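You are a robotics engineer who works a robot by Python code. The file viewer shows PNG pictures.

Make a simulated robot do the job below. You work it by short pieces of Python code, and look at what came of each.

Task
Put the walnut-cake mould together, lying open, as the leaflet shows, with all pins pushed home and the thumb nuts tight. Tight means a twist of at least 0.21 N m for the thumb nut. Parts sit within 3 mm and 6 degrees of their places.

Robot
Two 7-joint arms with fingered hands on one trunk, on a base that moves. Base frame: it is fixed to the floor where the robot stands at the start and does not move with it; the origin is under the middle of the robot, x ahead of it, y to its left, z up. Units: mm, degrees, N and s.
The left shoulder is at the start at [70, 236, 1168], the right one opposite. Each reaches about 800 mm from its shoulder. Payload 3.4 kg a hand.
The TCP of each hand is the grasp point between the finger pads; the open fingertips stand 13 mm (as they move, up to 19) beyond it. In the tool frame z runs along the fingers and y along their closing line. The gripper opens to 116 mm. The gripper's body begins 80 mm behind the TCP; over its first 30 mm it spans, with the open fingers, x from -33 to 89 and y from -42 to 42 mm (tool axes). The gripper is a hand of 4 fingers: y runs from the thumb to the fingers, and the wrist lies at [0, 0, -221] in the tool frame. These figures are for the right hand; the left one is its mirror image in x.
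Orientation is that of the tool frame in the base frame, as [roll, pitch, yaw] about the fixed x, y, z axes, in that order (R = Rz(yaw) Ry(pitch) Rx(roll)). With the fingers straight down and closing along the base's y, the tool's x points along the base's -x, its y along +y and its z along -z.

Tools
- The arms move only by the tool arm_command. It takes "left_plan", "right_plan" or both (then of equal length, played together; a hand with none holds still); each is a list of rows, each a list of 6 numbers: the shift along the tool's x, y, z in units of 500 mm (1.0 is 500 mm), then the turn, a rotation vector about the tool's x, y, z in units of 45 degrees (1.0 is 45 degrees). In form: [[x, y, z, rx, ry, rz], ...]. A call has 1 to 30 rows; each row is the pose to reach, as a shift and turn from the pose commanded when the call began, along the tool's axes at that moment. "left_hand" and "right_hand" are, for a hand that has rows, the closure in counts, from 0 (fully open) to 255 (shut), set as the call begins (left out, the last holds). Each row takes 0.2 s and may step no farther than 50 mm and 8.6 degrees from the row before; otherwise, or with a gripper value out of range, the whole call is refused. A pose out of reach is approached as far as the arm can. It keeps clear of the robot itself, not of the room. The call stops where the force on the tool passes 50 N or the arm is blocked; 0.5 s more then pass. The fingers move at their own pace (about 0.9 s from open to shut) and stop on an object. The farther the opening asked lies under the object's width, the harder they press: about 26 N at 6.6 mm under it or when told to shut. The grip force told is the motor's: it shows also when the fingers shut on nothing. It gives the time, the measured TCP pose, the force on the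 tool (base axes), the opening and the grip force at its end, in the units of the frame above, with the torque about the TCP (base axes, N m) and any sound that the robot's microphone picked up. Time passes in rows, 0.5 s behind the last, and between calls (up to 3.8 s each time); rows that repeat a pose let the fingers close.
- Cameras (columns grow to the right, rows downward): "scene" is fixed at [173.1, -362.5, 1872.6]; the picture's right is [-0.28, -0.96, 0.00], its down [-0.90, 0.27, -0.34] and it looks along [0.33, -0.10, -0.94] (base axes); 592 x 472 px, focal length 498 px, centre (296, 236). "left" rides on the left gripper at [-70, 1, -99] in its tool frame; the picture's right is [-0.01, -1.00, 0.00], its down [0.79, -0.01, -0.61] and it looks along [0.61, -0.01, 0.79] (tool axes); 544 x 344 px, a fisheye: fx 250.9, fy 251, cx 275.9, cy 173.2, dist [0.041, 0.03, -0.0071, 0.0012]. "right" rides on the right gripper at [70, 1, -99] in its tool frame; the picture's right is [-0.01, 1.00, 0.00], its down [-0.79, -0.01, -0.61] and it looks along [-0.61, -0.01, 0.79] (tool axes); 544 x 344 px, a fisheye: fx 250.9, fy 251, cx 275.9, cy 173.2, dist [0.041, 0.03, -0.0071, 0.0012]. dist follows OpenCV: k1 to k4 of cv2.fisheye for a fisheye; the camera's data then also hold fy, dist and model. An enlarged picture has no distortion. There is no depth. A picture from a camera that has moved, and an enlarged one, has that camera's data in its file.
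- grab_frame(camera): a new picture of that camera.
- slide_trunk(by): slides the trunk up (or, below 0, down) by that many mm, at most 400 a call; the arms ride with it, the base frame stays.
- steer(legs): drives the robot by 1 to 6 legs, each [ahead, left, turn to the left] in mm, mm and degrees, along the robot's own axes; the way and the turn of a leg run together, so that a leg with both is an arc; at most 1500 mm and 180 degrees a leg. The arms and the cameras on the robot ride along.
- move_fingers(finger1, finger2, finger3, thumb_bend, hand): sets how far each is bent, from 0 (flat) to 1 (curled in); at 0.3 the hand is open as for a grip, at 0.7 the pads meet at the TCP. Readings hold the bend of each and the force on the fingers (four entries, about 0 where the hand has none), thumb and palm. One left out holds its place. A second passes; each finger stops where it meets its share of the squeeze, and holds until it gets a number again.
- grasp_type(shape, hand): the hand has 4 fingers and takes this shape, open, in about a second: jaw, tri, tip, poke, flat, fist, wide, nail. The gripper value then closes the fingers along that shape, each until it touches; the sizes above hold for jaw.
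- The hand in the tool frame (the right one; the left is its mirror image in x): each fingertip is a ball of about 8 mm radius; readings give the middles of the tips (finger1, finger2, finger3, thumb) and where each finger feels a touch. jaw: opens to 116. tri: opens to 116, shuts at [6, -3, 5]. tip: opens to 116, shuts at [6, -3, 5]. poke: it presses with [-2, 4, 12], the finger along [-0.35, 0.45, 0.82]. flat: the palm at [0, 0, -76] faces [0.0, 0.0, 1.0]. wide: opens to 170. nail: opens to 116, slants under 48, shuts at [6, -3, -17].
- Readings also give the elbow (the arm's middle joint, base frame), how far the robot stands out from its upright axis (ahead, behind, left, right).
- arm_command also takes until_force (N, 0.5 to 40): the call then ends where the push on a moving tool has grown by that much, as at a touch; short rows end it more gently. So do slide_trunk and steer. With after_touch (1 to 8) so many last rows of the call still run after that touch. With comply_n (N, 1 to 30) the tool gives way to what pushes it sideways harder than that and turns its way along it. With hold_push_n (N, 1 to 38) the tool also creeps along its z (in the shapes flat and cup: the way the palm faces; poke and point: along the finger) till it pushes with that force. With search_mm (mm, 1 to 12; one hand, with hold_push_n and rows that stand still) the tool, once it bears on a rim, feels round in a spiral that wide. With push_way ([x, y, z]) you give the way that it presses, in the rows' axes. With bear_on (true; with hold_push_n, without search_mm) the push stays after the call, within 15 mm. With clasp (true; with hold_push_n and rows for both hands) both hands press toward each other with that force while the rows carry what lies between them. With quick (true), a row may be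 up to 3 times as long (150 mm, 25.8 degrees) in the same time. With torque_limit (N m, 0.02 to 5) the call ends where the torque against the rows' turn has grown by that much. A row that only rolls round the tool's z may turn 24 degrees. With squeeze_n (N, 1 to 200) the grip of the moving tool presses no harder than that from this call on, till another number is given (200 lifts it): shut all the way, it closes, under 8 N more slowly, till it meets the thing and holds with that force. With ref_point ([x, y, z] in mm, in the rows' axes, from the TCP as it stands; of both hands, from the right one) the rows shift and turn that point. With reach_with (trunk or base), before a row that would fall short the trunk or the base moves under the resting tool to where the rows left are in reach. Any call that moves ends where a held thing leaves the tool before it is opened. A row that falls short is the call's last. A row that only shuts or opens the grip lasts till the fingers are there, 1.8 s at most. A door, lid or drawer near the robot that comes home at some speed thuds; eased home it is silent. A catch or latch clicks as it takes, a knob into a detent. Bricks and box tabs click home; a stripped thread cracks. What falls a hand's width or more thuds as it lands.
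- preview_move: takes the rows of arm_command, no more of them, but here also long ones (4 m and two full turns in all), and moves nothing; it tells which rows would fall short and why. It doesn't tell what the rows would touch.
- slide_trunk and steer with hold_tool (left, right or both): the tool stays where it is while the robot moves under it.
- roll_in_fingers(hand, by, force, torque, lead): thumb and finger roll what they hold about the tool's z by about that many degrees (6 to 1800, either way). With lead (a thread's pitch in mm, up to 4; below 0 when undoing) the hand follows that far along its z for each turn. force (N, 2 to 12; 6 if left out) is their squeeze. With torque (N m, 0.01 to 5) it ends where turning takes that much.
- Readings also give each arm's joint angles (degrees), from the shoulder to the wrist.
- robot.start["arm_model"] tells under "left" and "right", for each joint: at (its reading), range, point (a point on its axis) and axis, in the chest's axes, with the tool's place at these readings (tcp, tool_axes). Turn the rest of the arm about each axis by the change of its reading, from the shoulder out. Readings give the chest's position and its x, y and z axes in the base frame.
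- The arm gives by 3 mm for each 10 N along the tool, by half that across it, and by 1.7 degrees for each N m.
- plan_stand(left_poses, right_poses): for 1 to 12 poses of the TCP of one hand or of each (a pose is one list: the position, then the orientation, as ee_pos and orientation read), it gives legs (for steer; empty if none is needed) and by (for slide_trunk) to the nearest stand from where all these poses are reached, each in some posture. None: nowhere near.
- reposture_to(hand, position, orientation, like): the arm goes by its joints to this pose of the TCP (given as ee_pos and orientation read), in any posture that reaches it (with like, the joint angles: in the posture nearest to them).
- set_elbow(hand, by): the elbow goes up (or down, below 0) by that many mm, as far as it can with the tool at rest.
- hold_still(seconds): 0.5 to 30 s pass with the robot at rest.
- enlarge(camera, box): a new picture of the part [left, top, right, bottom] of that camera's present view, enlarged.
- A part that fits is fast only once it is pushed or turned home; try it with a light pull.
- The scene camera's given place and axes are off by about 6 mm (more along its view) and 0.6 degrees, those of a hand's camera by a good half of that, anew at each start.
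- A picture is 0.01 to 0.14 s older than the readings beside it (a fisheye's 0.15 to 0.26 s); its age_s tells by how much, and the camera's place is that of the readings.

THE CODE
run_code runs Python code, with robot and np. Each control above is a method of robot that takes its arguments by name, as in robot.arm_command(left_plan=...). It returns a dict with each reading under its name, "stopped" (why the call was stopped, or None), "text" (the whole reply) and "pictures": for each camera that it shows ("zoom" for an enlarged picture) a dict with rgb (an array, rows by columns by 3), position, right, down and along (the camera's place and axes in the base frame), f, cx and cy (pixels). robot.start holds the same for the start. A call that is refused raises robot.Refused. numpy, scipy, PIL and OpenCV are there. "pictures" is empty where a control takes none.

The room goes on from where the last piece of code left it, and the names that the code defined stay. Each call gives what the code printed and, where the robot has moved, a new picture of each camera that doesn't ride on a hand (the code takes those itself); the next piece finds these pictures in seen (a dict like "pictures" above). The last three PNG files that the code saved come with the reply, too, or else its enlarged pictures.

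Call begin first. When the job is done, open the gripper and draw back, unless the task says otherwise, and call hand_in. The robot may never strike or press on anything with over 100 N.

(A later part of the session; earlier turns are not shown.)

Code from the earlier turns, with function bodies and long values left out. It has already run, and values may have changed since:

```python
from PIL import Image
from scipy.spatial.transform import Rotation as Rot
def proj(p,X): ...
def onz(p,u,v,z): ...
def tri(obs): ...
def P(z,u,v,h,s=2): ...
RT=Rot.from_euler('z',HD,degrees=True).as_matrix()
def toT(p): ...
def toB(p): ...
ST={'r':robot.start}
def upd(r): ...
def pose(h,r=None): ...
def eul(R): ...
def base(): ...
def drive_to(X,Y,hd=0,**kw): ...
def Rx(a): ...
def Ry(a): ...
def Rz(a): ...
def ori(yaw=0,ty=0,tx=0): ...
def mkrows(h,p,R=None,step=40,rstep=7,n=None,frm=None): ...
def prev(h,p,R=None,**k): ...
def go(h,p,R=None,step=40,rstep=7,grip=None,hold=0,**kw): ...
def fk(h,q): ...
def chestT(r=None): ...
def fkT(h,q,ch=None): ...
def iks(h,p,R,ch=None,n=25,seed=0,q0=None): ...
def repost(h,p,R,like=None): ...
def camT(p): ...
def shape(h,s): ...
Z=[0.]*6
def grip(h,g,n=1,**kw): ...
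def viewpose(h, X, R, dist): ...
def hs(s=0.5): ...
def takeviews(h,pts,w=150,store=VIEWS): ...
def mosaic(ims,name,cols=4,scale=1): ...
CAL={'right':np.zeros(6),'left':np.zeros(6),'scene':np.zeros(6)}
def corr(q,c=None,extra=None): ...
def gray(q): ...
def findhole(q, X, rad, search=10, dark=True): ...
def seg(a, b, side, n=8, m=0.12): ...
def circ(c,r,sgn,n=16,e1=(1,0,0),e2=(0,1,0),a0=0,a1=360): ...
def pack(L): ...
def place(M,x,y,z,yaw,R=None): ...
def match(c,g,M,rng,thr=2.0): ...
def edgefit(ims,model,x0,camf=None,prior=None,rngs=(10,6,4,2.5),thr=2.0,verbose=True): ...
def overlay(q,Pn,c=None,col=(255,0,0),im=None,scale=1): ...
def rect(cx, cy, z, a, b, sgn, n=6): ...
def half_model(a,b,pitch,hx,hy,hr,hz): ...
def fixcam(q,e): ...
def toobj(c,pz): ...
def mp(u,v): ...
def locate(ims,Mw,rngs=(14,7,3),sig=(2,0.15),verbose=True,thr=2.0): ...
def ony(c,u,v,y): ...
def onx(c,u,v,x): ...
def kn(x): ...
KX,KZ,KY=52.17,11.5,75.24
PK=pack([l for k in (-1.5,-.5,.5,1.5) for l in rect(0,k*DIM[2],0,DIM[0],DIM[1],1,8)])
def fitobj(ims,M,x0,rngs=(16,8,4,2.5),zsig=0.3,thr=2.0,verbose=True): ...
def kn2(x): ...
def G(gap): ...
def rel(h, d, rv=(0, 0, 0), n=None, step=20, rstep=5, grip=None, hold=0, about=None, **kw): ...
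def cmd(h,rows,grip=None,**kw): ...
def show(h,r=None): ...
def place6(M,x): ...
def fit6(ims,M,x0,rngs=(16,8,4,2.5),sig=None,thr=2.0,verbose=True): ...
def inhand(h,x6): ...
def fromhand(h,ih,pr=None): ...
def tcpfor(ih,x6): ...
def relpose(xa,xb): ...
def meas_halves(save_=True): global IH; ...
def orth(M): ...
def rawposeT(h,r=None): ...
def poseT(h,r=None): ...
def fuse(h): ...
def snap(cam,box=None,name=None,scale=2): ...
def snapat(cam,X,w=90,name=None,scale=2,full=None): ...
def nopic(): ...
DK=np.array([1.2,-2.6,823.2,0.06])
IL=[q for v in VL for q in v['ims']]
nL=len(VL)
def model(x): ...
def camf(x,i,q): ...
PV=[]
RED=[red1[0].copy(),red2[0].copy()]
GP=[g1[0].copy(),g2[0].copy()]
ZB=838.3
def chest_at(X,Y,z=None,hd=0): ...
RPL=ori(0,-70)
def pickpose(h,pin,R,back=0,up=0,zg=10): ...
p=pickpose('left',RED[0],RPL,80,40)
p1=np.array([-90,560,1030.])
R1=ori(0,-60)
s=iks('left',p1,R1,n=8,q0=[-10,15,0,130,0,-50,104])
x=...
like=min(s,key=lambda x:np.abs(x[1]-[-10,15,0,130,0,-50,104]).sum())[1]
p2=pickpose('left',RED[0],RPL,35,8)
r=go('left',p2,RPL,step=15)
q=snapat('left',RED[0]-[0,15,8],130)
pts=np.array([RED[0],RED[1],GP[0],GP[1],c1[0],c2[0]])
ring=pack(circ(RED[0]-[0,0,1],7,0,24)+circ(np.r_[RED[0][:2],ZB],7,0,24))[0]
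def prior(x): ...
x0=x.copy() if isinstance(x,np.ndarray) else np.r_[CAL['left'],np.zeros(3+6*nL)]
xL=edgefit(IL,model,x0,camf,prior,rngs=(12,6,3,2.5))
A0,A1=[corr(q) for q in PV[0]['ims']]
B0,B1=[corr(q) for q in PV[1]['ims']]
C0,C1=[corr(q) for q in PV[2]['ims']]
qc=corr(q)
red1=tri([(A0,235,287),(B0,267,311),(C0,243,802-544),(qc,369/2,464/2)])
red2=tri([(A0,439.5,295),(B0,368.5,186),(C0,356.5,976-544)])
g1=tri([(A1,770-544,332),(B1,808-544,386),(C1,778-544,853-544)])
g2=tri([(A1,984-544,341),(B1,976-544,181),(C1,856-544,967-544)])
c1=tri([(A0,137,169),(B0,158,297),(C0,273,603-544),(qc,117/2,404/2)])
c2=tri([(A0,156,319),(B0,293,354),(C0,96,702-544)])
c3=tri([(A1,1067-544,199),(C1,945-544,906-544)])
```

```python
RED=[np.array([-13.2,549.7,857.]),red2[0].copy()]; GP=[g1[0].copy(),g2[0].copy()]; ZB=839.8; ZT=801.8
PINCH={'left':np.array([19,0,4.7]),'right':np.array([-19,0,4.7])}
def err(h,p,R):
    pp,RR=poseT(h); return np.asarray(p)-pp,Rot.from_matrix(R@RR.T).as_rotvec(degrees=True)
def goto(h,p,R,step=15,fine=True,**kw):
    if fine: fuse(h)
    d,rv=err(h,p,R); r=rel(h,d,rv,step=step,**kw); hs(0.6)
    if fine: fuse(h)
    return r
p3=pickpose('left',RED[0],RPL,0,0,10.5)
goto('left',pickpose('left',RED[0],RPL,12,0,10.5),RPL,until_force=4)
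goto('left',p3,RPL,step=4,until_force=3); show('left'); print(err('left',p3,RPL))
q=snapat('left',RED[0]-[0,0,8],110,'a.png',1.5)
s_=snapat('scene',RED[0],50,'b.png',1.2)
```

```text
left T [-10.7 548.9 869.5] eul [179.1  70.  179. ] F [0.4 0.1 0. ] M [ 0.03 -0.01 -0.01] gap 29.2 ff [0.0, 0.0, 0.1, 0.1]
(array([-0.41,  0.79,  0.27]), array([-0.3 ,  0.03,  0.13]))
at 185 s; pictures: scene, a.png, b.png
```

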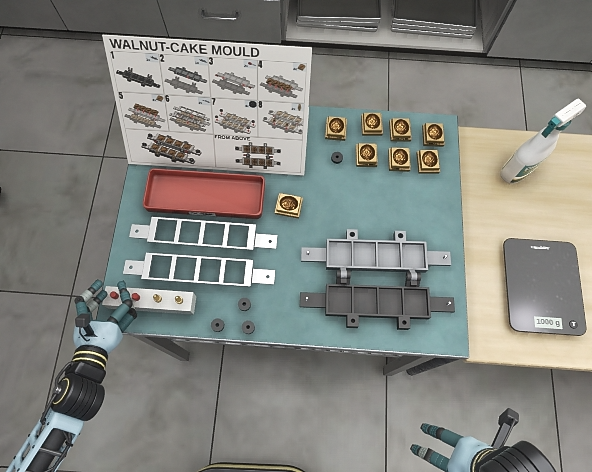

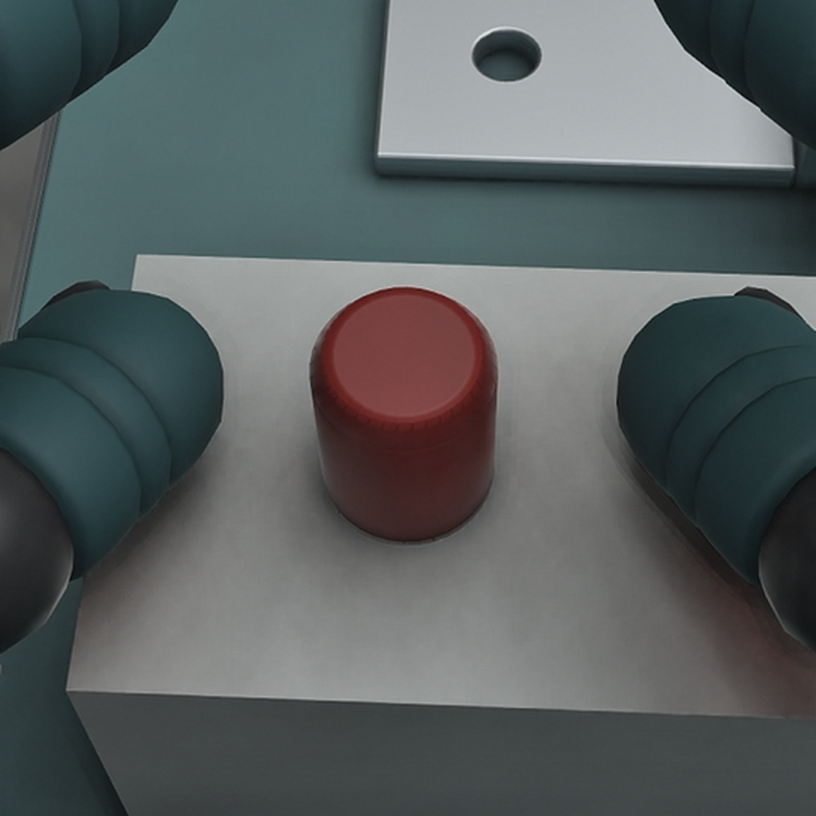

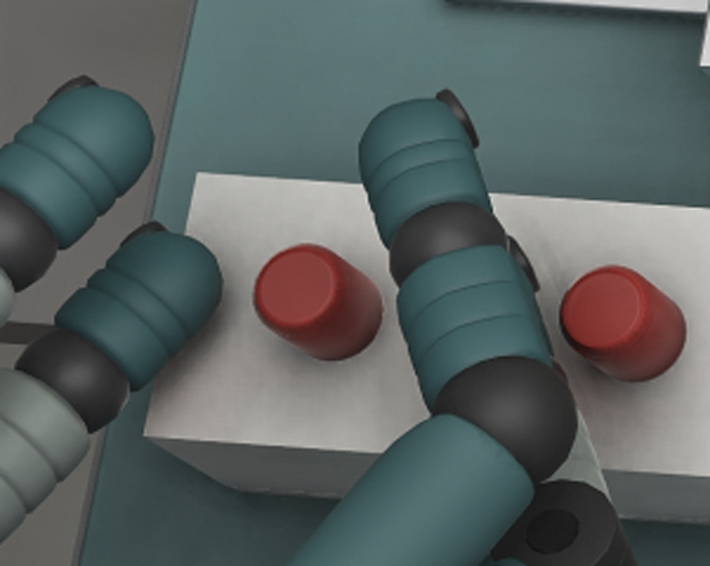

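```python
rel('left',[-0.2,1.1,0],n=1)
r=grip('left',255,n=4,squeeze_n=15); hs(0.7); show('left'); print(r['left_fingertips'],r['left_finger forces'],r['left_bend'])
qa=snapat('left',RED[0]-[0,0,8],110)
r=rel('left',[0,0,8],n=4,until_force=10); hs(0.5); show('left')
qb=snapat('left',RED[0],110)
mosaic([qa['rgb'],qb['rgb']],'a.png',2,1)
```

```text
left T [-12.1 550.6 869.2] eul [178.9  70.  178.8] F [ 0.5 -0.6 -0.2] M [ 0.02 -0.05 -0.01] gap 0.6 ff [0.0, 13.7, 13.8, 0.0]
[[-19.4, 7.4, 4.5], [19.2, 12.1, 5.3], [18.3, -12.9, 4.3], [-19.7, -2.6, 3.5]] [0.0, 13.7, 13.8, 0.0, 0.0, 0.0] [0.71, 0.67, 0.67, 0.7]
left T [-12.  549.2 877.3] eul [178.9  70.  178.8] F [0.  0.  0.2] M [-0.02 -0.03 -0.03] gap 0.6 ff [0.0, 13.8, 13.9, 0.0]
at 190 s; pictures: scene, a.png
```

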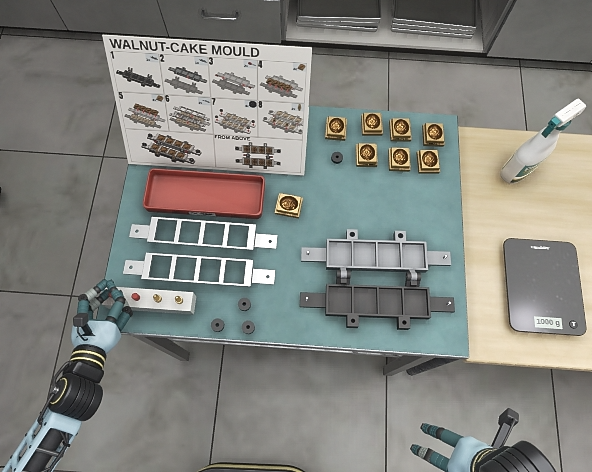

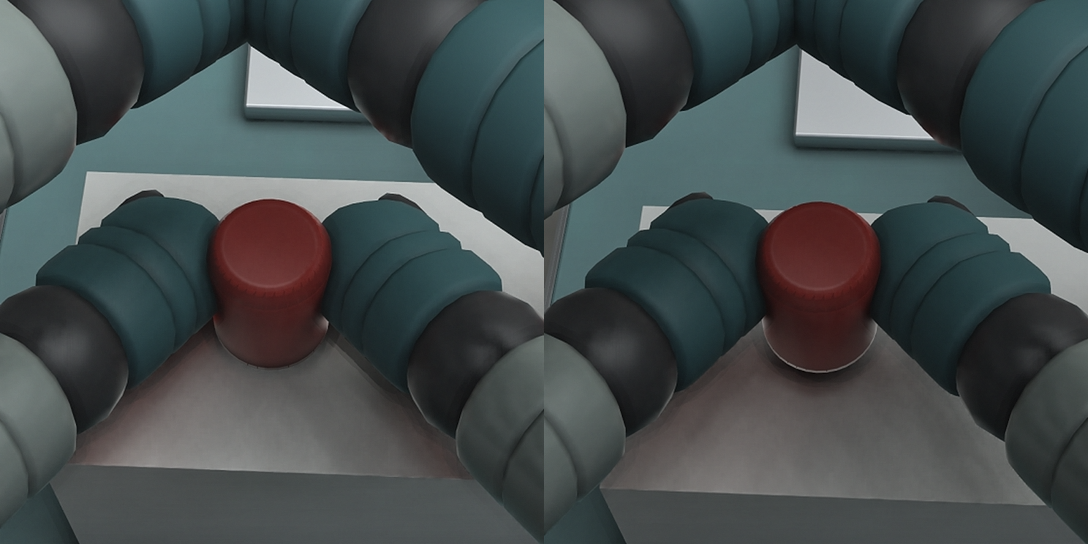

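```python
r=rel('left',[0,0,42],n=14,until_force=6); hs(0.7); show('left')
p,R=poseT('left'); pc=p+R@PINCH['left']
qa=snapat('left',pc-[0,0,12],90)
qb=snapat('right',pc-[0,0,12],40)
qs=snapat('scene',pc-[0,0,12],50)
mosaic([qa['rgb'],qb['rgb'],qs['rgb']],'a.png',3,1)
```

```text
left T [-11.8 550.5 918.7] eul [179.1  70.  178.9] F [-0.2  0.5  0.8] M [-0.02  0.    0.04] gap 0.6 ff [0.1, 13.7, 14.0, 0.1]
at 194 s; pictures: scene, a.png
```

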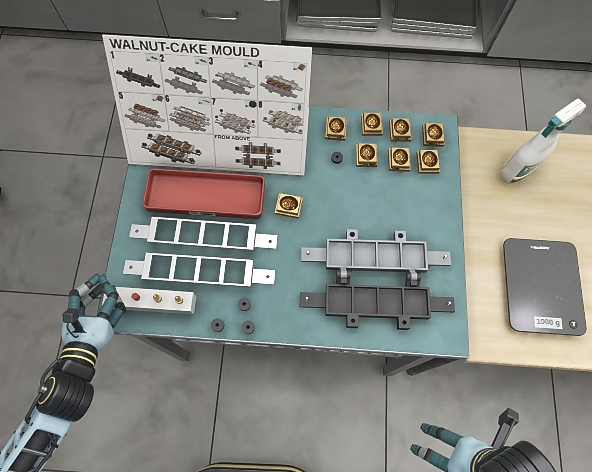

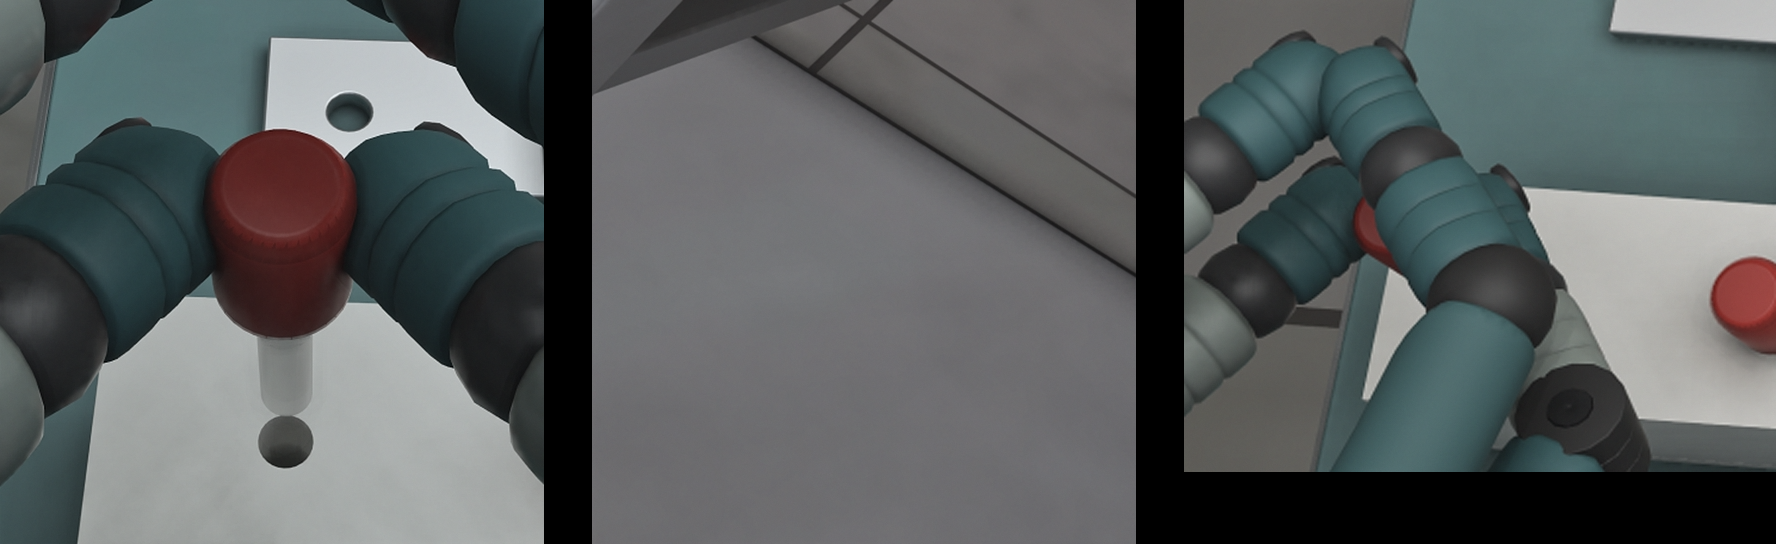

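```python
go('left',[-70,540,1030],ori(0,-60),step=25)
RIL=ori(90,20)
p1=np.array([-170,500,1030.])
s=iks('left',p1,RIL,n=10,q0=[90,40,-90,110,-90,80,60])
for x in s: print(round(x[0]),x[1].round(),x[2].round())
HL=np.array([DK[0]+KX,DK[1]+89.8,DK[2]+KZ]); print(HL)
pI=HL+[0,45,0]-RIL@PINCH['left']
for x in iks('left',pI,RIL,chest_at(-380,130),n=8,q0=[90,40,-90,110,-90,80,60]): print(round(x[0]),x[1].round(),x[2].round())
```

```text
30 [ 99.  67. -87. 111. -69.  85.  46.] [-401.  767. 1187.]
22 [-34. 125.  36. 111. -47.  65.  33.] [-419.  742. 1293.]
21 [ 76.  64. -60. 111. -76.  94.  48.] [-392.  762. 1143.]
16 [  66.   61.  -48.  111.  100.  -99. -131.] [-386.  755. 1119.]
[ 53.37  87.2  834.7 ]
42 [  71.   34.  -90.  102. -100.   65.   67.] [ -80.  498. 1085.]
39 [  56.   32.  -72.  102. -110.   76.   64.] [-101.  490. 1033.]
12 [ 109.   19. -135.  102.  -64.   32.   61.] [ -52.  441. 1231.]
at 196 s; pictures: scene
```

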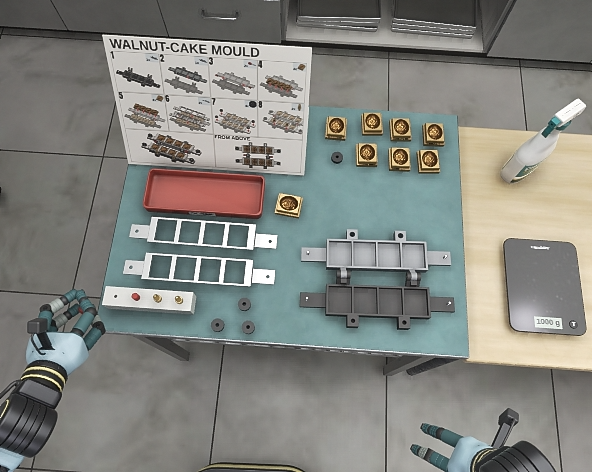

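```python
r=repost('left',[-190,400,1030],RIL,[90,45,-87,111,-80,80,60])
r=drive_to(-390,130)
r=go('left',pI+[0,10,70],RIL,step=30); hs(0.7); show('left'); print(r['left_joint angles'],toT(r['left_elbow']))
p,R=poseT('left'); pc=p+R@PINCH['left']
qa=snapat('left',pc-[0,12,0],90)
qs=snapat('scene',pc-[0,12,0],50)
mosaic([qa['rgb'],qs['rgb']],'a.png',2,1); show('right'); print(ST['r']['right_joint angles'])
```

```text
repost None [89.8, 54.0, -77.4, 116.7, -75.4, 82.9, 63.7]
left T [-189.4  399.2 1031. ] eul [179.7 -20.2 -89.9] F [0.9 0.1 0.4] M [ 0.03  0.02 -0.01] gap 0.4 ff [0.0, 13.0, 13.0, 0.0]
base (array([-387.4,  122.9]), 0.0) None
left T [ 52.6 162.2 902.5] eul [179.8 -20.  -89.9] F [0.  0.3 0.2] M [ 0.05 -0.02 -0.01] gap 0.4 ff [0.0, 13.0, 12.9, 0.0]
[78.1, 38.1, -87.0, 105.4, -91.9, 69.9, 65.7] [ -93.83  506.69 1123.8 ]
right T [ -83.6 -260.2 1000.2] eul [-179.8   -0.1  -29.7] F [ 0.8 -0.7  0.9] M [ 0.02 -0.03 -0.02] gap 115.9 ff [0.0, 0.0, 0.0, 0.0]
[123.4, 105.0, -109.0, 133.6, -86.8, 105.1, -29.9]
at 204 s; pictures: scene, a.png
```

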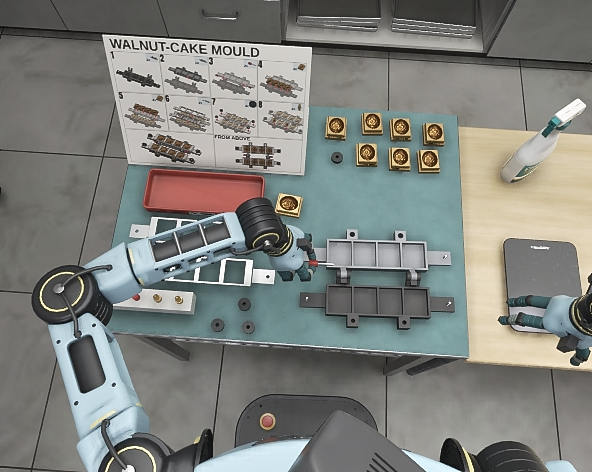

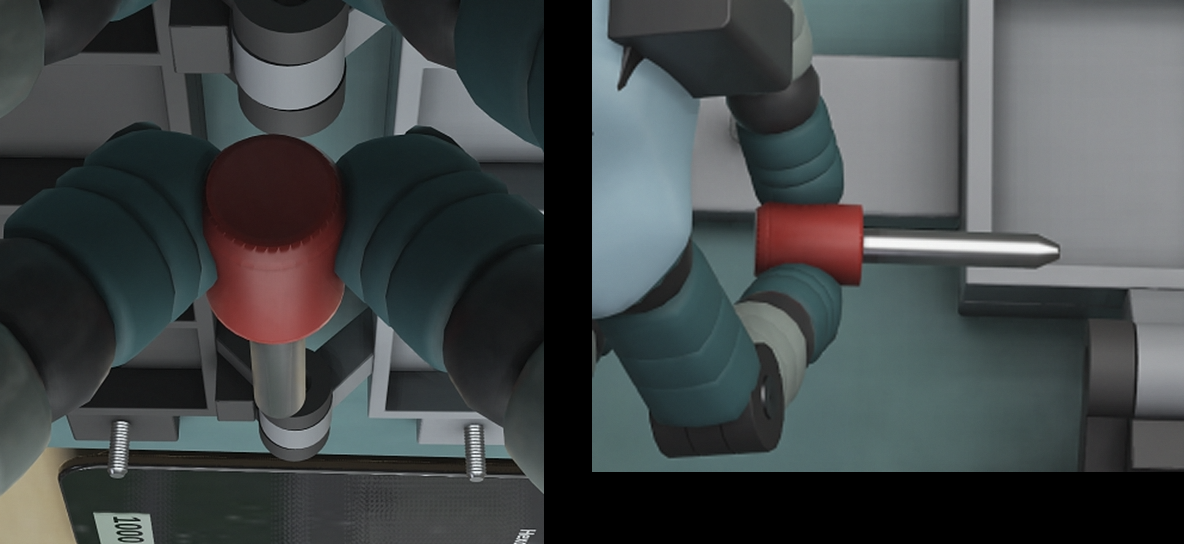

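```python
def pin_model(x,cam):
    # x: head underside centre (3), yaw, pitch of direction (deg) relative to d0 ; cam: camera position for silhouettes
    c=np.array(x[:3]); d=Rz(x[3])@np.array([0,np.cos(np.radians(x[4])),np.sin(np.radians(x[4]))])
    v=cam-c; e2=v-(v@d)*d; e2/=np.linalg.norm(e2); e1=np.cross(d,e2)
    L=[]
    L+=circ(c,7,0,9,e1,e2,40,140)                      # head front rim (camera side)
    L+=circ(c-d*16.5,6.9,0,9,e1,e2,215,325)            # head back rim (far side)
    L+=circ(c+d*29.6,3,0,9,e1,e2,20,160)               # start of the taper
    for s in (-1,1): L+=seg(c+d*17+s*3*e1,c+d*28+s*3*e1,None,5,0)
    return pack(L)
def pin_axis(x): return Rz(x[3])@np.array([0,np.cos(np.radians(x[4])),np.sin(np.radians(x[4]))])
def fitpin(h,q,x0,rngs=(14,7,3)):
    cam=corr(q)['position']; x0=np.array(x0,float)
    return edgefit([q],lambda x:pin_model(x,cam),x0,None,lambda x:(x-x0)/[1,0.7,0.7,4,4]*0.7,rngs=rngs,thr=1.5)
x0=np.r_[pc+[0,-10.5,0],180,0]
xp=fitpin('left',qa,x0); print(x0,xp)
Image.fromarray(overlay(qa,pin_model(xp,corr(qa)['position'])[0],col=(0,255,0),im=overlay(qa,pin_model(x0,corr(qa)['position'])[0],col=(0,0,255),scale=2),scale=2)).save('a.png')
```

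```text
n 41 med 0.16 inl 0.88
[ 52.61 132.23 904.58 180.     0.  ] [ 52.76 132.1  906.63 180.43  -0.29]
at 204 s; pictures: a.png
```

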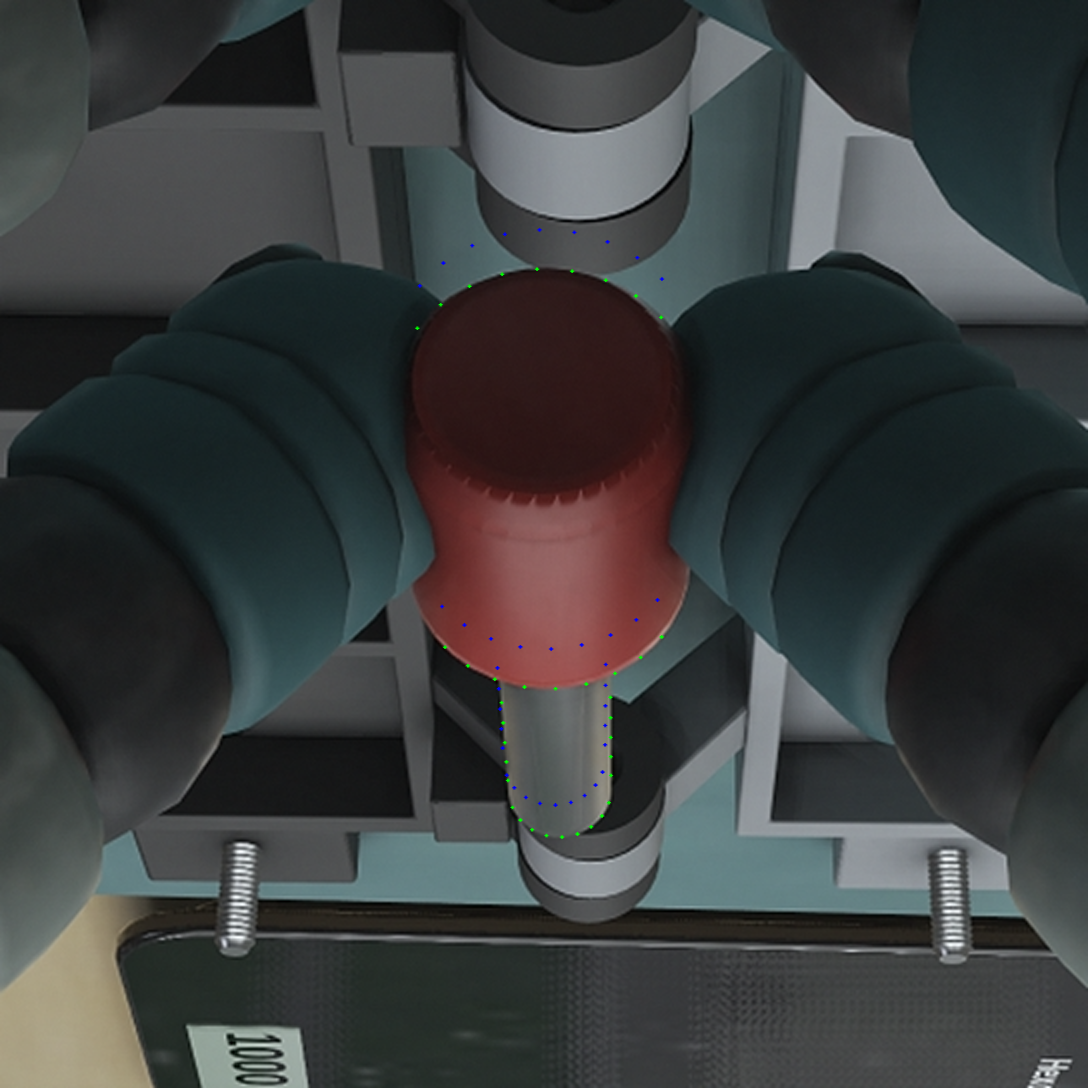

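```python
R=ori(120,-10); p=viewpose('right',[53,115,906],R,260); print(p); print(prev('right',p,R))
go('right',p,R); hs(0.7); print(ST['r']['right_joint angles'])
p,R=poseT('left'); 
qa=snapat('left',pc-[0,12,0],90); qb=snapat('right',pc-[0,15,0],70,'a.png',1.5)
```

```text
[104.48  22.64 995.4 ]
every row is in reach
right fingertips at the last pose, as now bent (base frame): [[397.0, -641.0, 987.0], [389.0, -604.0, 993.0], [519.0, -578.0, 993.0], [526.0, -614.0, 987.0]]
[108.8, 32.1, -107.7, 88.2, -64.7, 79.6, 21.1]
at 207 s; pictures: scene, a.png
```

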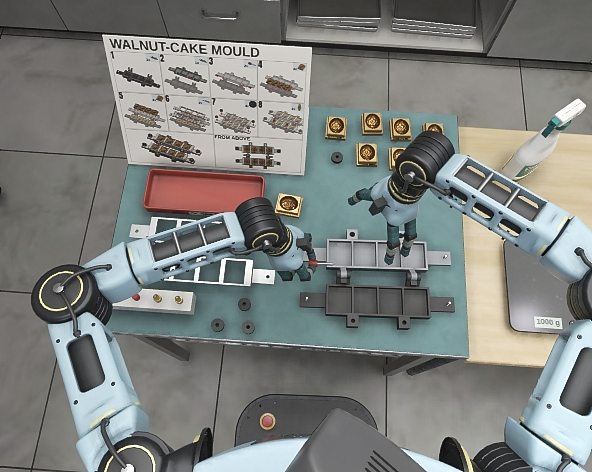

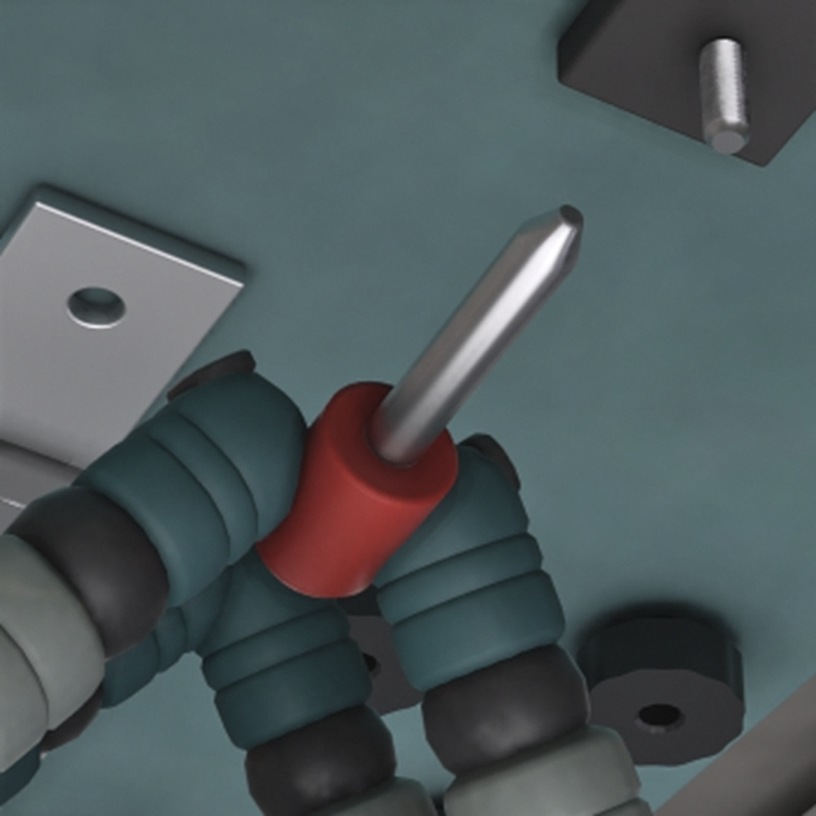

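```python
p,R=poseT('left'); pc=p+R@PINCH['left']
xp=fitpin('left',qa,np.r_[pc+[0,-10.5,2],180,0]); d=pin_axis(xp); print(pc,xp)
ca,cb=corr(qa),corr(qb)
for L_,(u,v) in [(0,(396,441)),(34,(570,216))]:
    X=xp[:3]+d*L_; uv=proj(ca,X)[0]
    print(X,proj(cb,X)*1.5,(u,v),tri([(ca,*uv),(cb,u/1.5,v/1.5)]))
nopic()
```

```text
n 42 med 0.2 inl 0.81
[ 53.41 143.01 904.02] [ 52.99 133.12 906.47 180.47  -0.22]
[ 52.99 133.12 906.47] [[384.78 450.48]] (396, 441) (array([ 52.73, 131.88, 905.95]), [0.25611102173928535, 0.2561110217392885])
[ 53.28  99.12 906.34] [[561.87 228.69]] (570, 216) (array([ 53.23,  97.85, 905.85]), [0.03206610037676554, 0.032066100376686085])
at 207 s; pictures: n.png
```

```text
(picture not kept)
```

```python
p,R=poseT('left'); PIH=(R.T@(xp[:3]+[0,-0.5,-0.25]-p),R.T@pin_axis(xp)); print(PIH)
def pin_now(h): 
    p,R=poseT(h); return p+R@PIH[0],R@PIH[1]
def pin_move(h,hole,dgoal,gapmm,zoff=0):
    c,d=pin_now(h); rv=np.degrees(np.cross(d,dgoal)); tgt=hole-dgoal*(34+gapmm)+[0,0,zoff]
    return tgt-c,rv,c
dg=Rz(DK[3])@np.array([0,-1.,0])
dd,rv,c=pin_move('left',HL,dg,6,12); print(dd,rv)
rel('left',dd,rv,about=c,step=15); hs(0.6); fuse('left')
dd,rv,c=pin_move('left',HL,dg,5); print(dd,rv)
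rel('left',dd,rv,about=c,step=3,until_force=3); hs(0.7); fuse('left'); show('left')
print(pin_move('left',HL,dg,5))
qa=snapat('left',HL+[0,15,0],110,'a.png',1.5)
qb=snapat('right',HL+[0,10,0],70,'b.png',1.2)
```

```text
(array([29.51,  0.44,  6.21]), array([ 0.94, -0.01,  0.35]))
[  0.33  -5.42 -59.52] [-0.22 -0.   -0.41]
[ -0.08  -0.63 -13.3 ] [-0.25 -0.    0.11]
left T [ 54.6 156.9 829.8] eul [179.6 -20.6 -90.3] F [0.2 0.2 0.5] M [ 0.03 -0.01  0.01] gap 0.4 ff [0.0, 13.0, 12.8, 0.0]
(array([-0.61, -0.86,  0.32]), array([0.26, 0.  , 0.06]), array([ 53.93, 127.06, 834.38]))
at 211 s; pictures: scene, a.png, b.png
```

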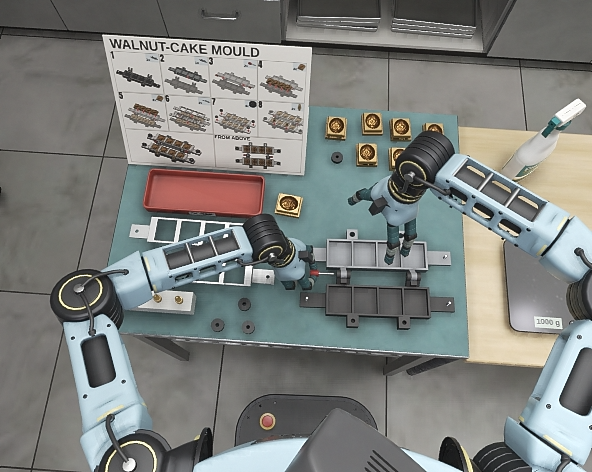

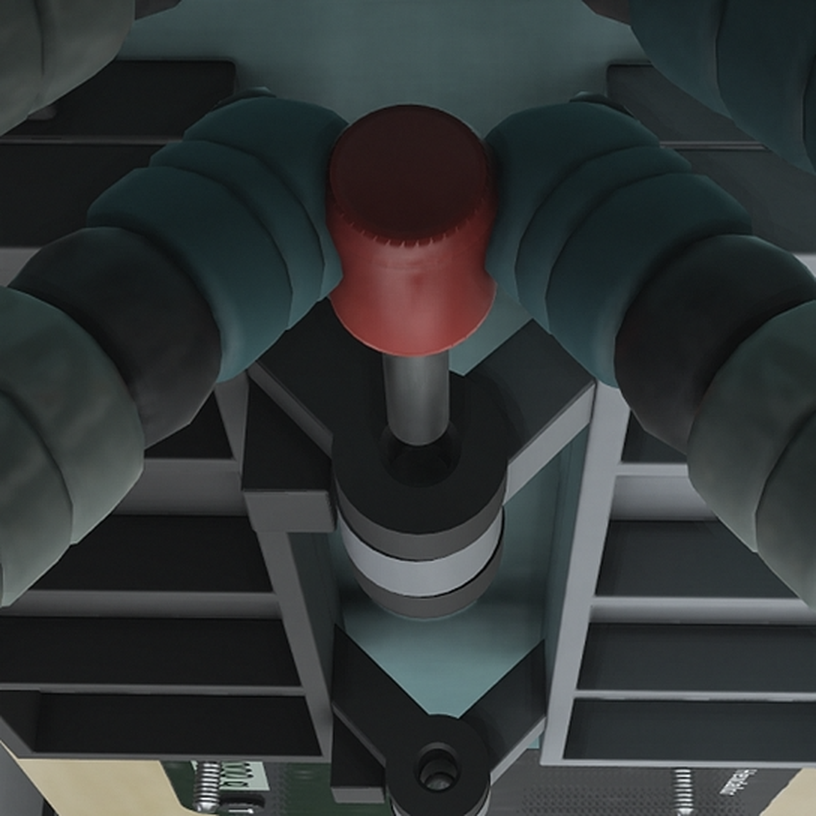

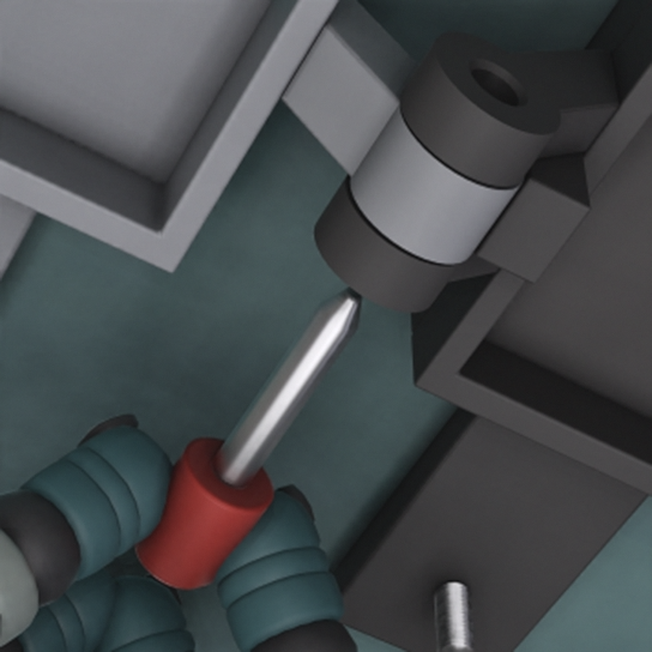

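```python
def cat(*Ms): return tuple(np.concatenate([m[i] for m in Ms]) for i in range(3))
def forkmodel(s):
    L=[]
    for y in (89.8,81.8,68.7,60.7): L+=circ([KX,s*y,KZ],8.95,0,11,(1,0,0),(0,0,1),20,160)
    L+=circ([KX,s*89.8,KZ],8.95,0,5,(1,0,0),(0,0,1),-30,10)
    for y in (-60.7,-68.7): L+=circ([KX,s*y,KZ],8.95,0,7,(1,0,0),(0,0,1),20,160)
    return cat(pack(L),PK,place(PK,104.45,0.34,0,0.22))
def align_meas(h,s,name='a.png'):
    global PIH
    c,d=pin_now(h); hole=np.array([DK[0]+KX,DK[1]+s*89.8,DK[2]+KZ])
    q=snapat(h,hole+[0,s*15,0],110); FM=forkmodel(s)
    xd=fit6([q],FM,[DK[0],DK[1],DK[2],0,0,DK[3]],rngs=(10,5,3),sig=[1,1,1,.15,.15,.15],thr=1.5)
    Rd=Rot.from_rotvec(xd[3:],degrees=True).as_matrix(); hole=xd[:3]+Rd@[KX,s*89.8,KZ]; ax=Rd@[0,-s,0]
    x0=np.r_[c,np.degrees(np.arctan2(-d[0],d[1])),np.degrees(np.arcsin(d[2]))]
    xp=fitpin(h,q,x0,rngs=(8,4,3)); 
    Image.fromarray(overlay(q,np.r_[pin_model(xp,corr(q)['position'])[0],place6(FM,xd)[0]],col=(0,255,0),scale=1.5)).save(name)
    print('dark',xd,'pin0',x0,'pin',xp)
    c2,d2=xp[:3],pin_axis(xp)
    print('head - hole',c2-hole,'tip - hole',c2+34*d2-hole,'(stored:',c+34*d-hole,')')
    return hole,ax,c2,d2
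hole,ax,c2_,d2_=align_meas('left',1)
```

```text
n 183 med 0.24 inl 0.73
n 41 med 0.15 inl 0.93
dark [  2.03  -0.24 823.44  -0.    -0.08   0.18] pin0 [ 53.93 127.06 834.38 180.     0.26] pin [ 53.8  126.81 834.32 180.29   0.42]
head - hole [-0.09 37.09 -0.7 ] tip - hole [ 0.08  3.09 -0.45] (stored: [ 0.04  3.34 -0.48] )
at 211 s; pictures: a.png
```

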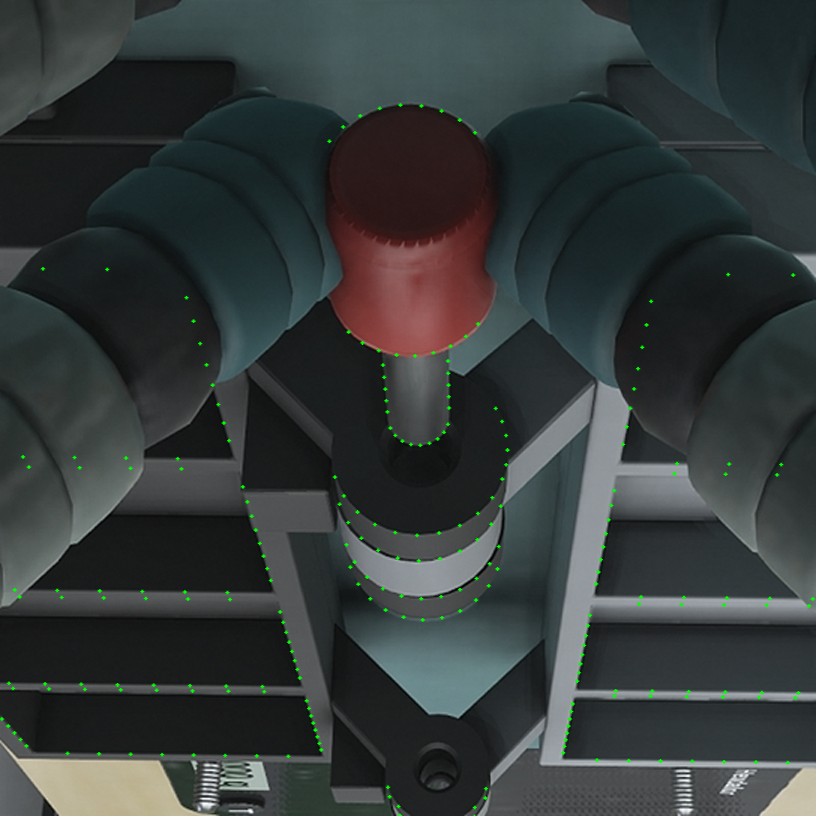

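```python
rel('left',[0,-1.5,0.5],n=2)
r=rel('left',[0.05,-16,0],n=16,until_force=3); hs(0.7); show('left')
hole,ax,c2_,d2_=align_meas('left',1)
```

```text
left T [ 52.9 138.8 828.6] eul [179.6 -20.6 -90.4] F [ 0.  -0.4  0.6] M [ 0.02 -0.03  0.  ] gap 0.4 ff [0.1, 12.9, 12.9, 0.0]
n 143 med 0.37 inl 0.73
n 33 med 0.25 inl 0.88
dark [  1.05  -0.79 822.55  -0.03  -0.06   0.07] pin0 [ 52.21 108.99 833.17 179.88   0.27] pin [ 52.93 108.8  833.73 179.91  -0.32]
head - hole [-0.17 19.72 -0.33] tip - hole [ -0.22 -14.28  -0.52] (stored: [ -0.96 -14.09  -0.72] )
at 216 s; pictures: scene, a.png
```

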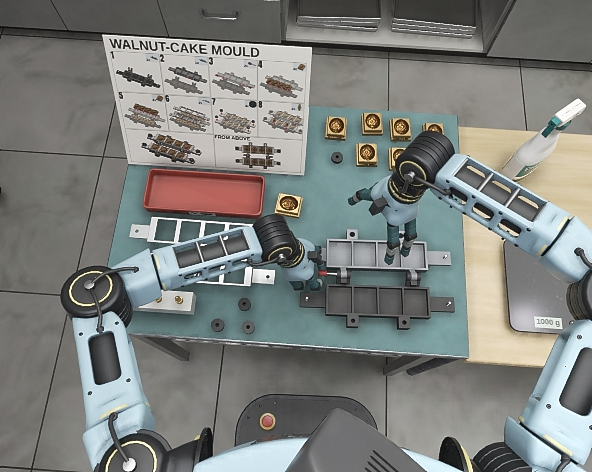

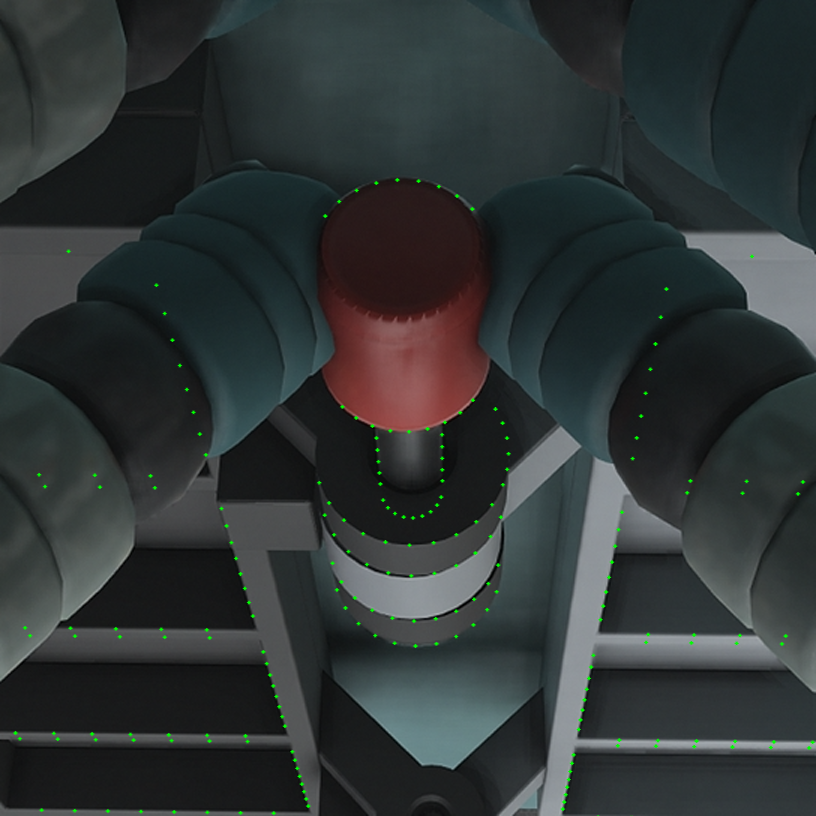

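```python
r=rel('left',[0.4,-21,0.4],n=21,until_force=3); hs(0.7); show('left'); print(r.get('left_touches'),r['left_finger forces'])
qb=snapat('right',HL+[0,-8,0],70)
qs=snapat('scene',HL+[0,-5,0],40)
mosaic([qb['rgb'],qs['rgb']],'a.png',2,1)
```

```text
left T [ 52.5 119.1 829.5] eul [179.6 -20.5 -90.3] F [-1.3  1.4 -1.8] M [ 0.05  0.02 -0.02] gap 0.3 ff [0.0, 13.7, 12.9, 0.0]
None [0.0, 13.6, 13.0, 0.1, 0.1, 0.0]
at 221 s; pictures: scene, a.png
```

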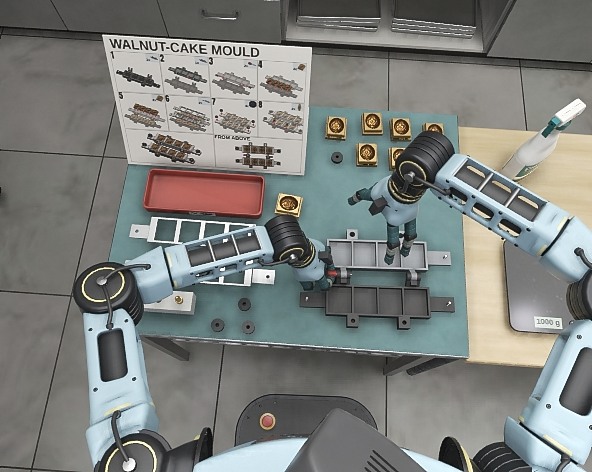

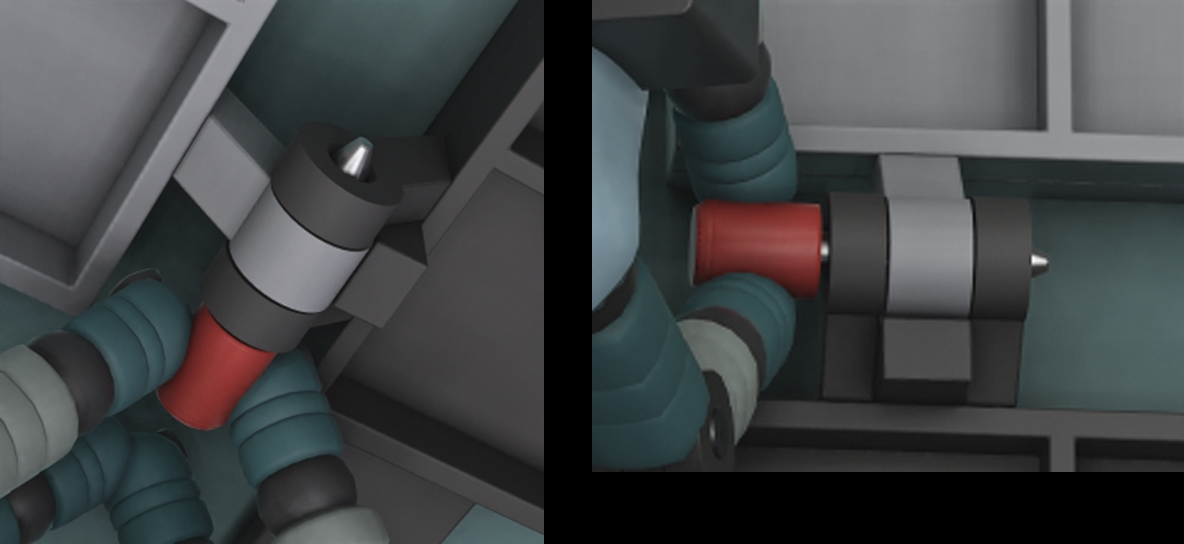

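```python
R=ori(90,0)
go('right',[20,-20,930],R,grip=G(12))
go('right',[DK[0],DK[1],850],R,step=15); hs(0.5); goto('right',[DK[0],DK[1],838],R); show('right')
r=rel('right',[0,0,-22],n=11,until_force=3); show('right'); show('left')
r=cmd('right',[Z]*8,hold_push_n=20,bear_on=True); show('right'); show('left')
qs=snapat('scene',[30,50,830],110,'a.png',1.3)
```

```text
right T [  1.   -2.  838.5] eul [-179.9    0.1  -90. ] F [0.3 0.5 0.1] M [ 0.02 -0.02  0.02] gap 12.2 ff [0.0, 0.0, 0.0, 0.1]
TXT: stopped in row 9 (right hand): the force on the tool changed by as much as was asked; the commanded pose now lies on the row's line, as far along as the tool got
right T [  1.   -3.1 825. ] eul [-179.9    0.   -90. ] F [-0.6  0.  -0.1] M [ 0.   -0.01  0.02] gap 12.1 ff [0.1, 0.0, 0.0, 0.0]
left T [ 52.4 118.6 829.4] eul [179.6 -20.5 -90.3] F [-1.2  0.8 -2. ] M [0.02 0.01 0.02] gap 0.3 ff [0.0, 13.5, 13.3, 0.0]
right T [  1.2  -3.  824.8] eul [-179.8    0.2  -90. ] F [-0.7 -2.8 21.3] M [-0.05  0.09  0.02] gap 10.8 ff [4.5, 7.3, 3.5, 0.1]
left T [ 53.7 117.8 830. ] eul [179.7 -20.5 -90.3] F [ 1.8  0.6 -2.1] M [ 0.02 -0.02  0.04] gap 0.3 ff [0.0, 13.0, 14.6, 0.1]
at 230 s; pictures: scene, a.png
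```

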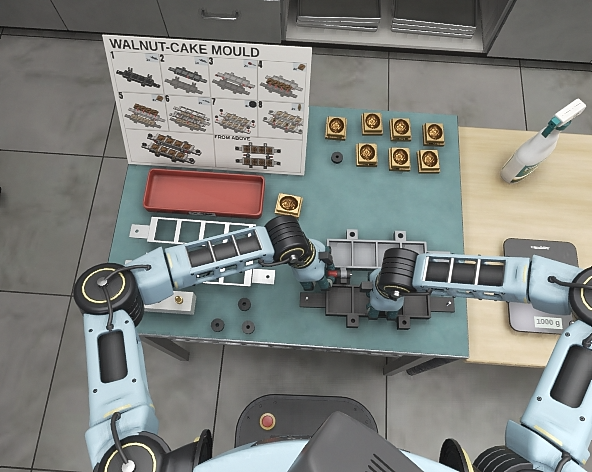

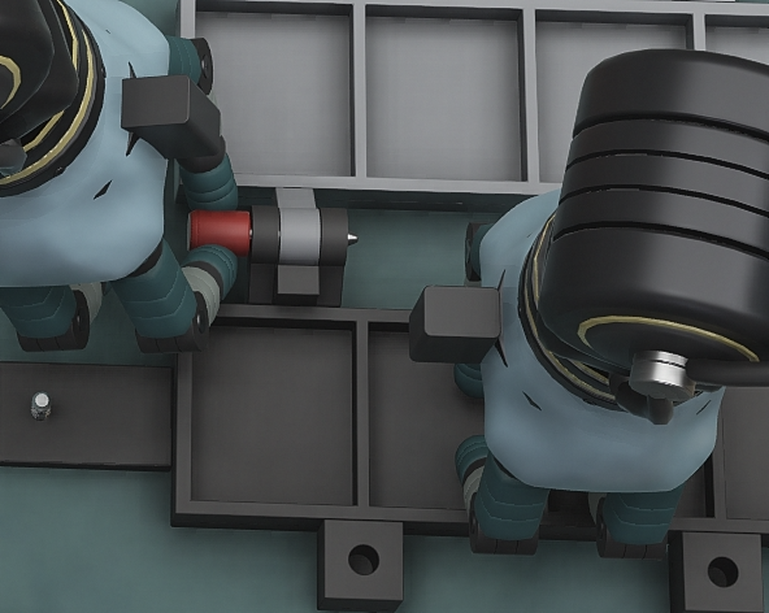

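```python
r=rel('left',[0,-5,0],n=10,until_force=12); hs(0.5); show('left'); show('right')
qs=snapat('scene',HL+[0,-5,0],40)
qa=snapat('left',HL+[0,10,0],90)
mosaic([qs['rgb'],qa['rgb']],'a.png',2,1)
```

```text
left T [ 52.2 116.8 829. ] eul [179.7 -20.5 -90.3] F [ 1.   7.  -3.2] M [0.   0.05 0.01] gap 0.3 ff [0.0, 13.3, 14.8, 0.1]
right T [  2.9   0.2 820.5] eul [-179.5   -0.1  -90. ] F [ 1.8 -0.8 20.7] M [-0.1 -0.1  0. ] gap 11.4 ff [3.0, 4.0, 3.9, 0.0]
at 234 s; pictures: scene, a.png
```

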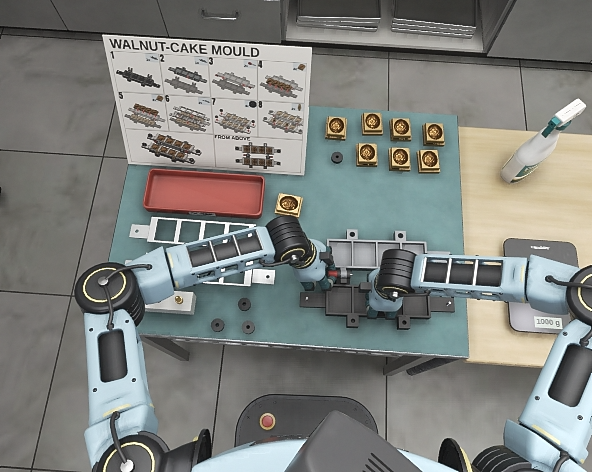

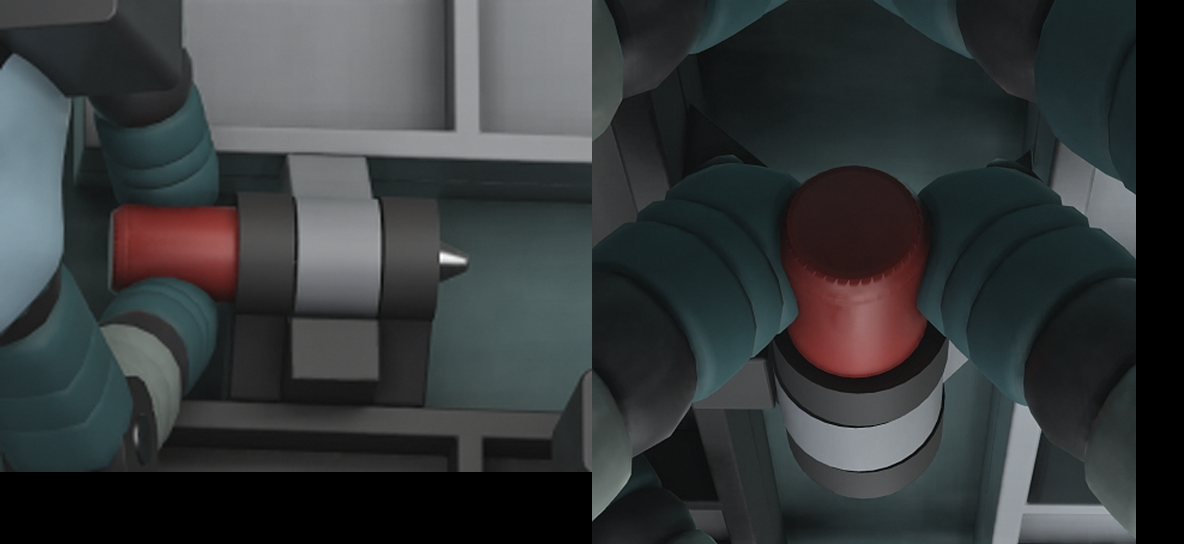

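```python
r=rel('left',[0,-3,0.3],n=6,until_force=7); hs(0.5); show('left'); show('right'); print(ST['r']['right_fingertips'])
fy=lambda h:(np.array(ST['r'][h+'_wrist_force'])@RT)
for k in range(7):
    r=rel('left',[0,1.2,0],n=1,hold=2); print(fy('left'),rawposeT('left')[0])
    if fy('left')[1]<-2.5: break
qs=snapat('scene',HL+[0,-5,0],40,'a.png',1)
```

```text
left T [ 52.3 116.2 828.9] eul [179.6 -20.4 -90.1] F [ 0.  11.7 -1.7] M [-0.01  0.02 -0.02] gap 0.3 ff [0.0, 13.9, 14.7, 0.0]
right T [  2.7   0.4 820.5] eul [-179.5   -0.1  -90. ] F [ 0.8 -3.  20.9] M [-0.12 -0.09  0.  ] gap 11.8 ff [3.5, 4.0, 4.1, 0.0]
[[18.7, 8.0, 2.6], [-18.2, 8.3, 2.1], [-18.7, -8.0, 1.5], [19.0, -8.8, 2.3]]
[ 1.65 10.56 -1.9 ] [ 52.28 116.25 828.9 ]
[-0.72  9.77 -2.3 ] [ 52.47 116.31 828.9 ]
[-0.31  6.96 -2.2 ] [ 52.47 116.62 829.  ]
[ 1.36  5.72 -1.9 ] [ 52.22 116.75 829.  ]
[ 0.32  3.16 -1.  ] [ 52.44 117.04 829.1 ]
[-0.   -0.95 -2.6 ] [ 53.8 117.7 830.3]
[ 2.09 -3.1  -3.  ] [ 53.13 117.16 830.1 ]
at 241 s; pictures: scene, a.png
```

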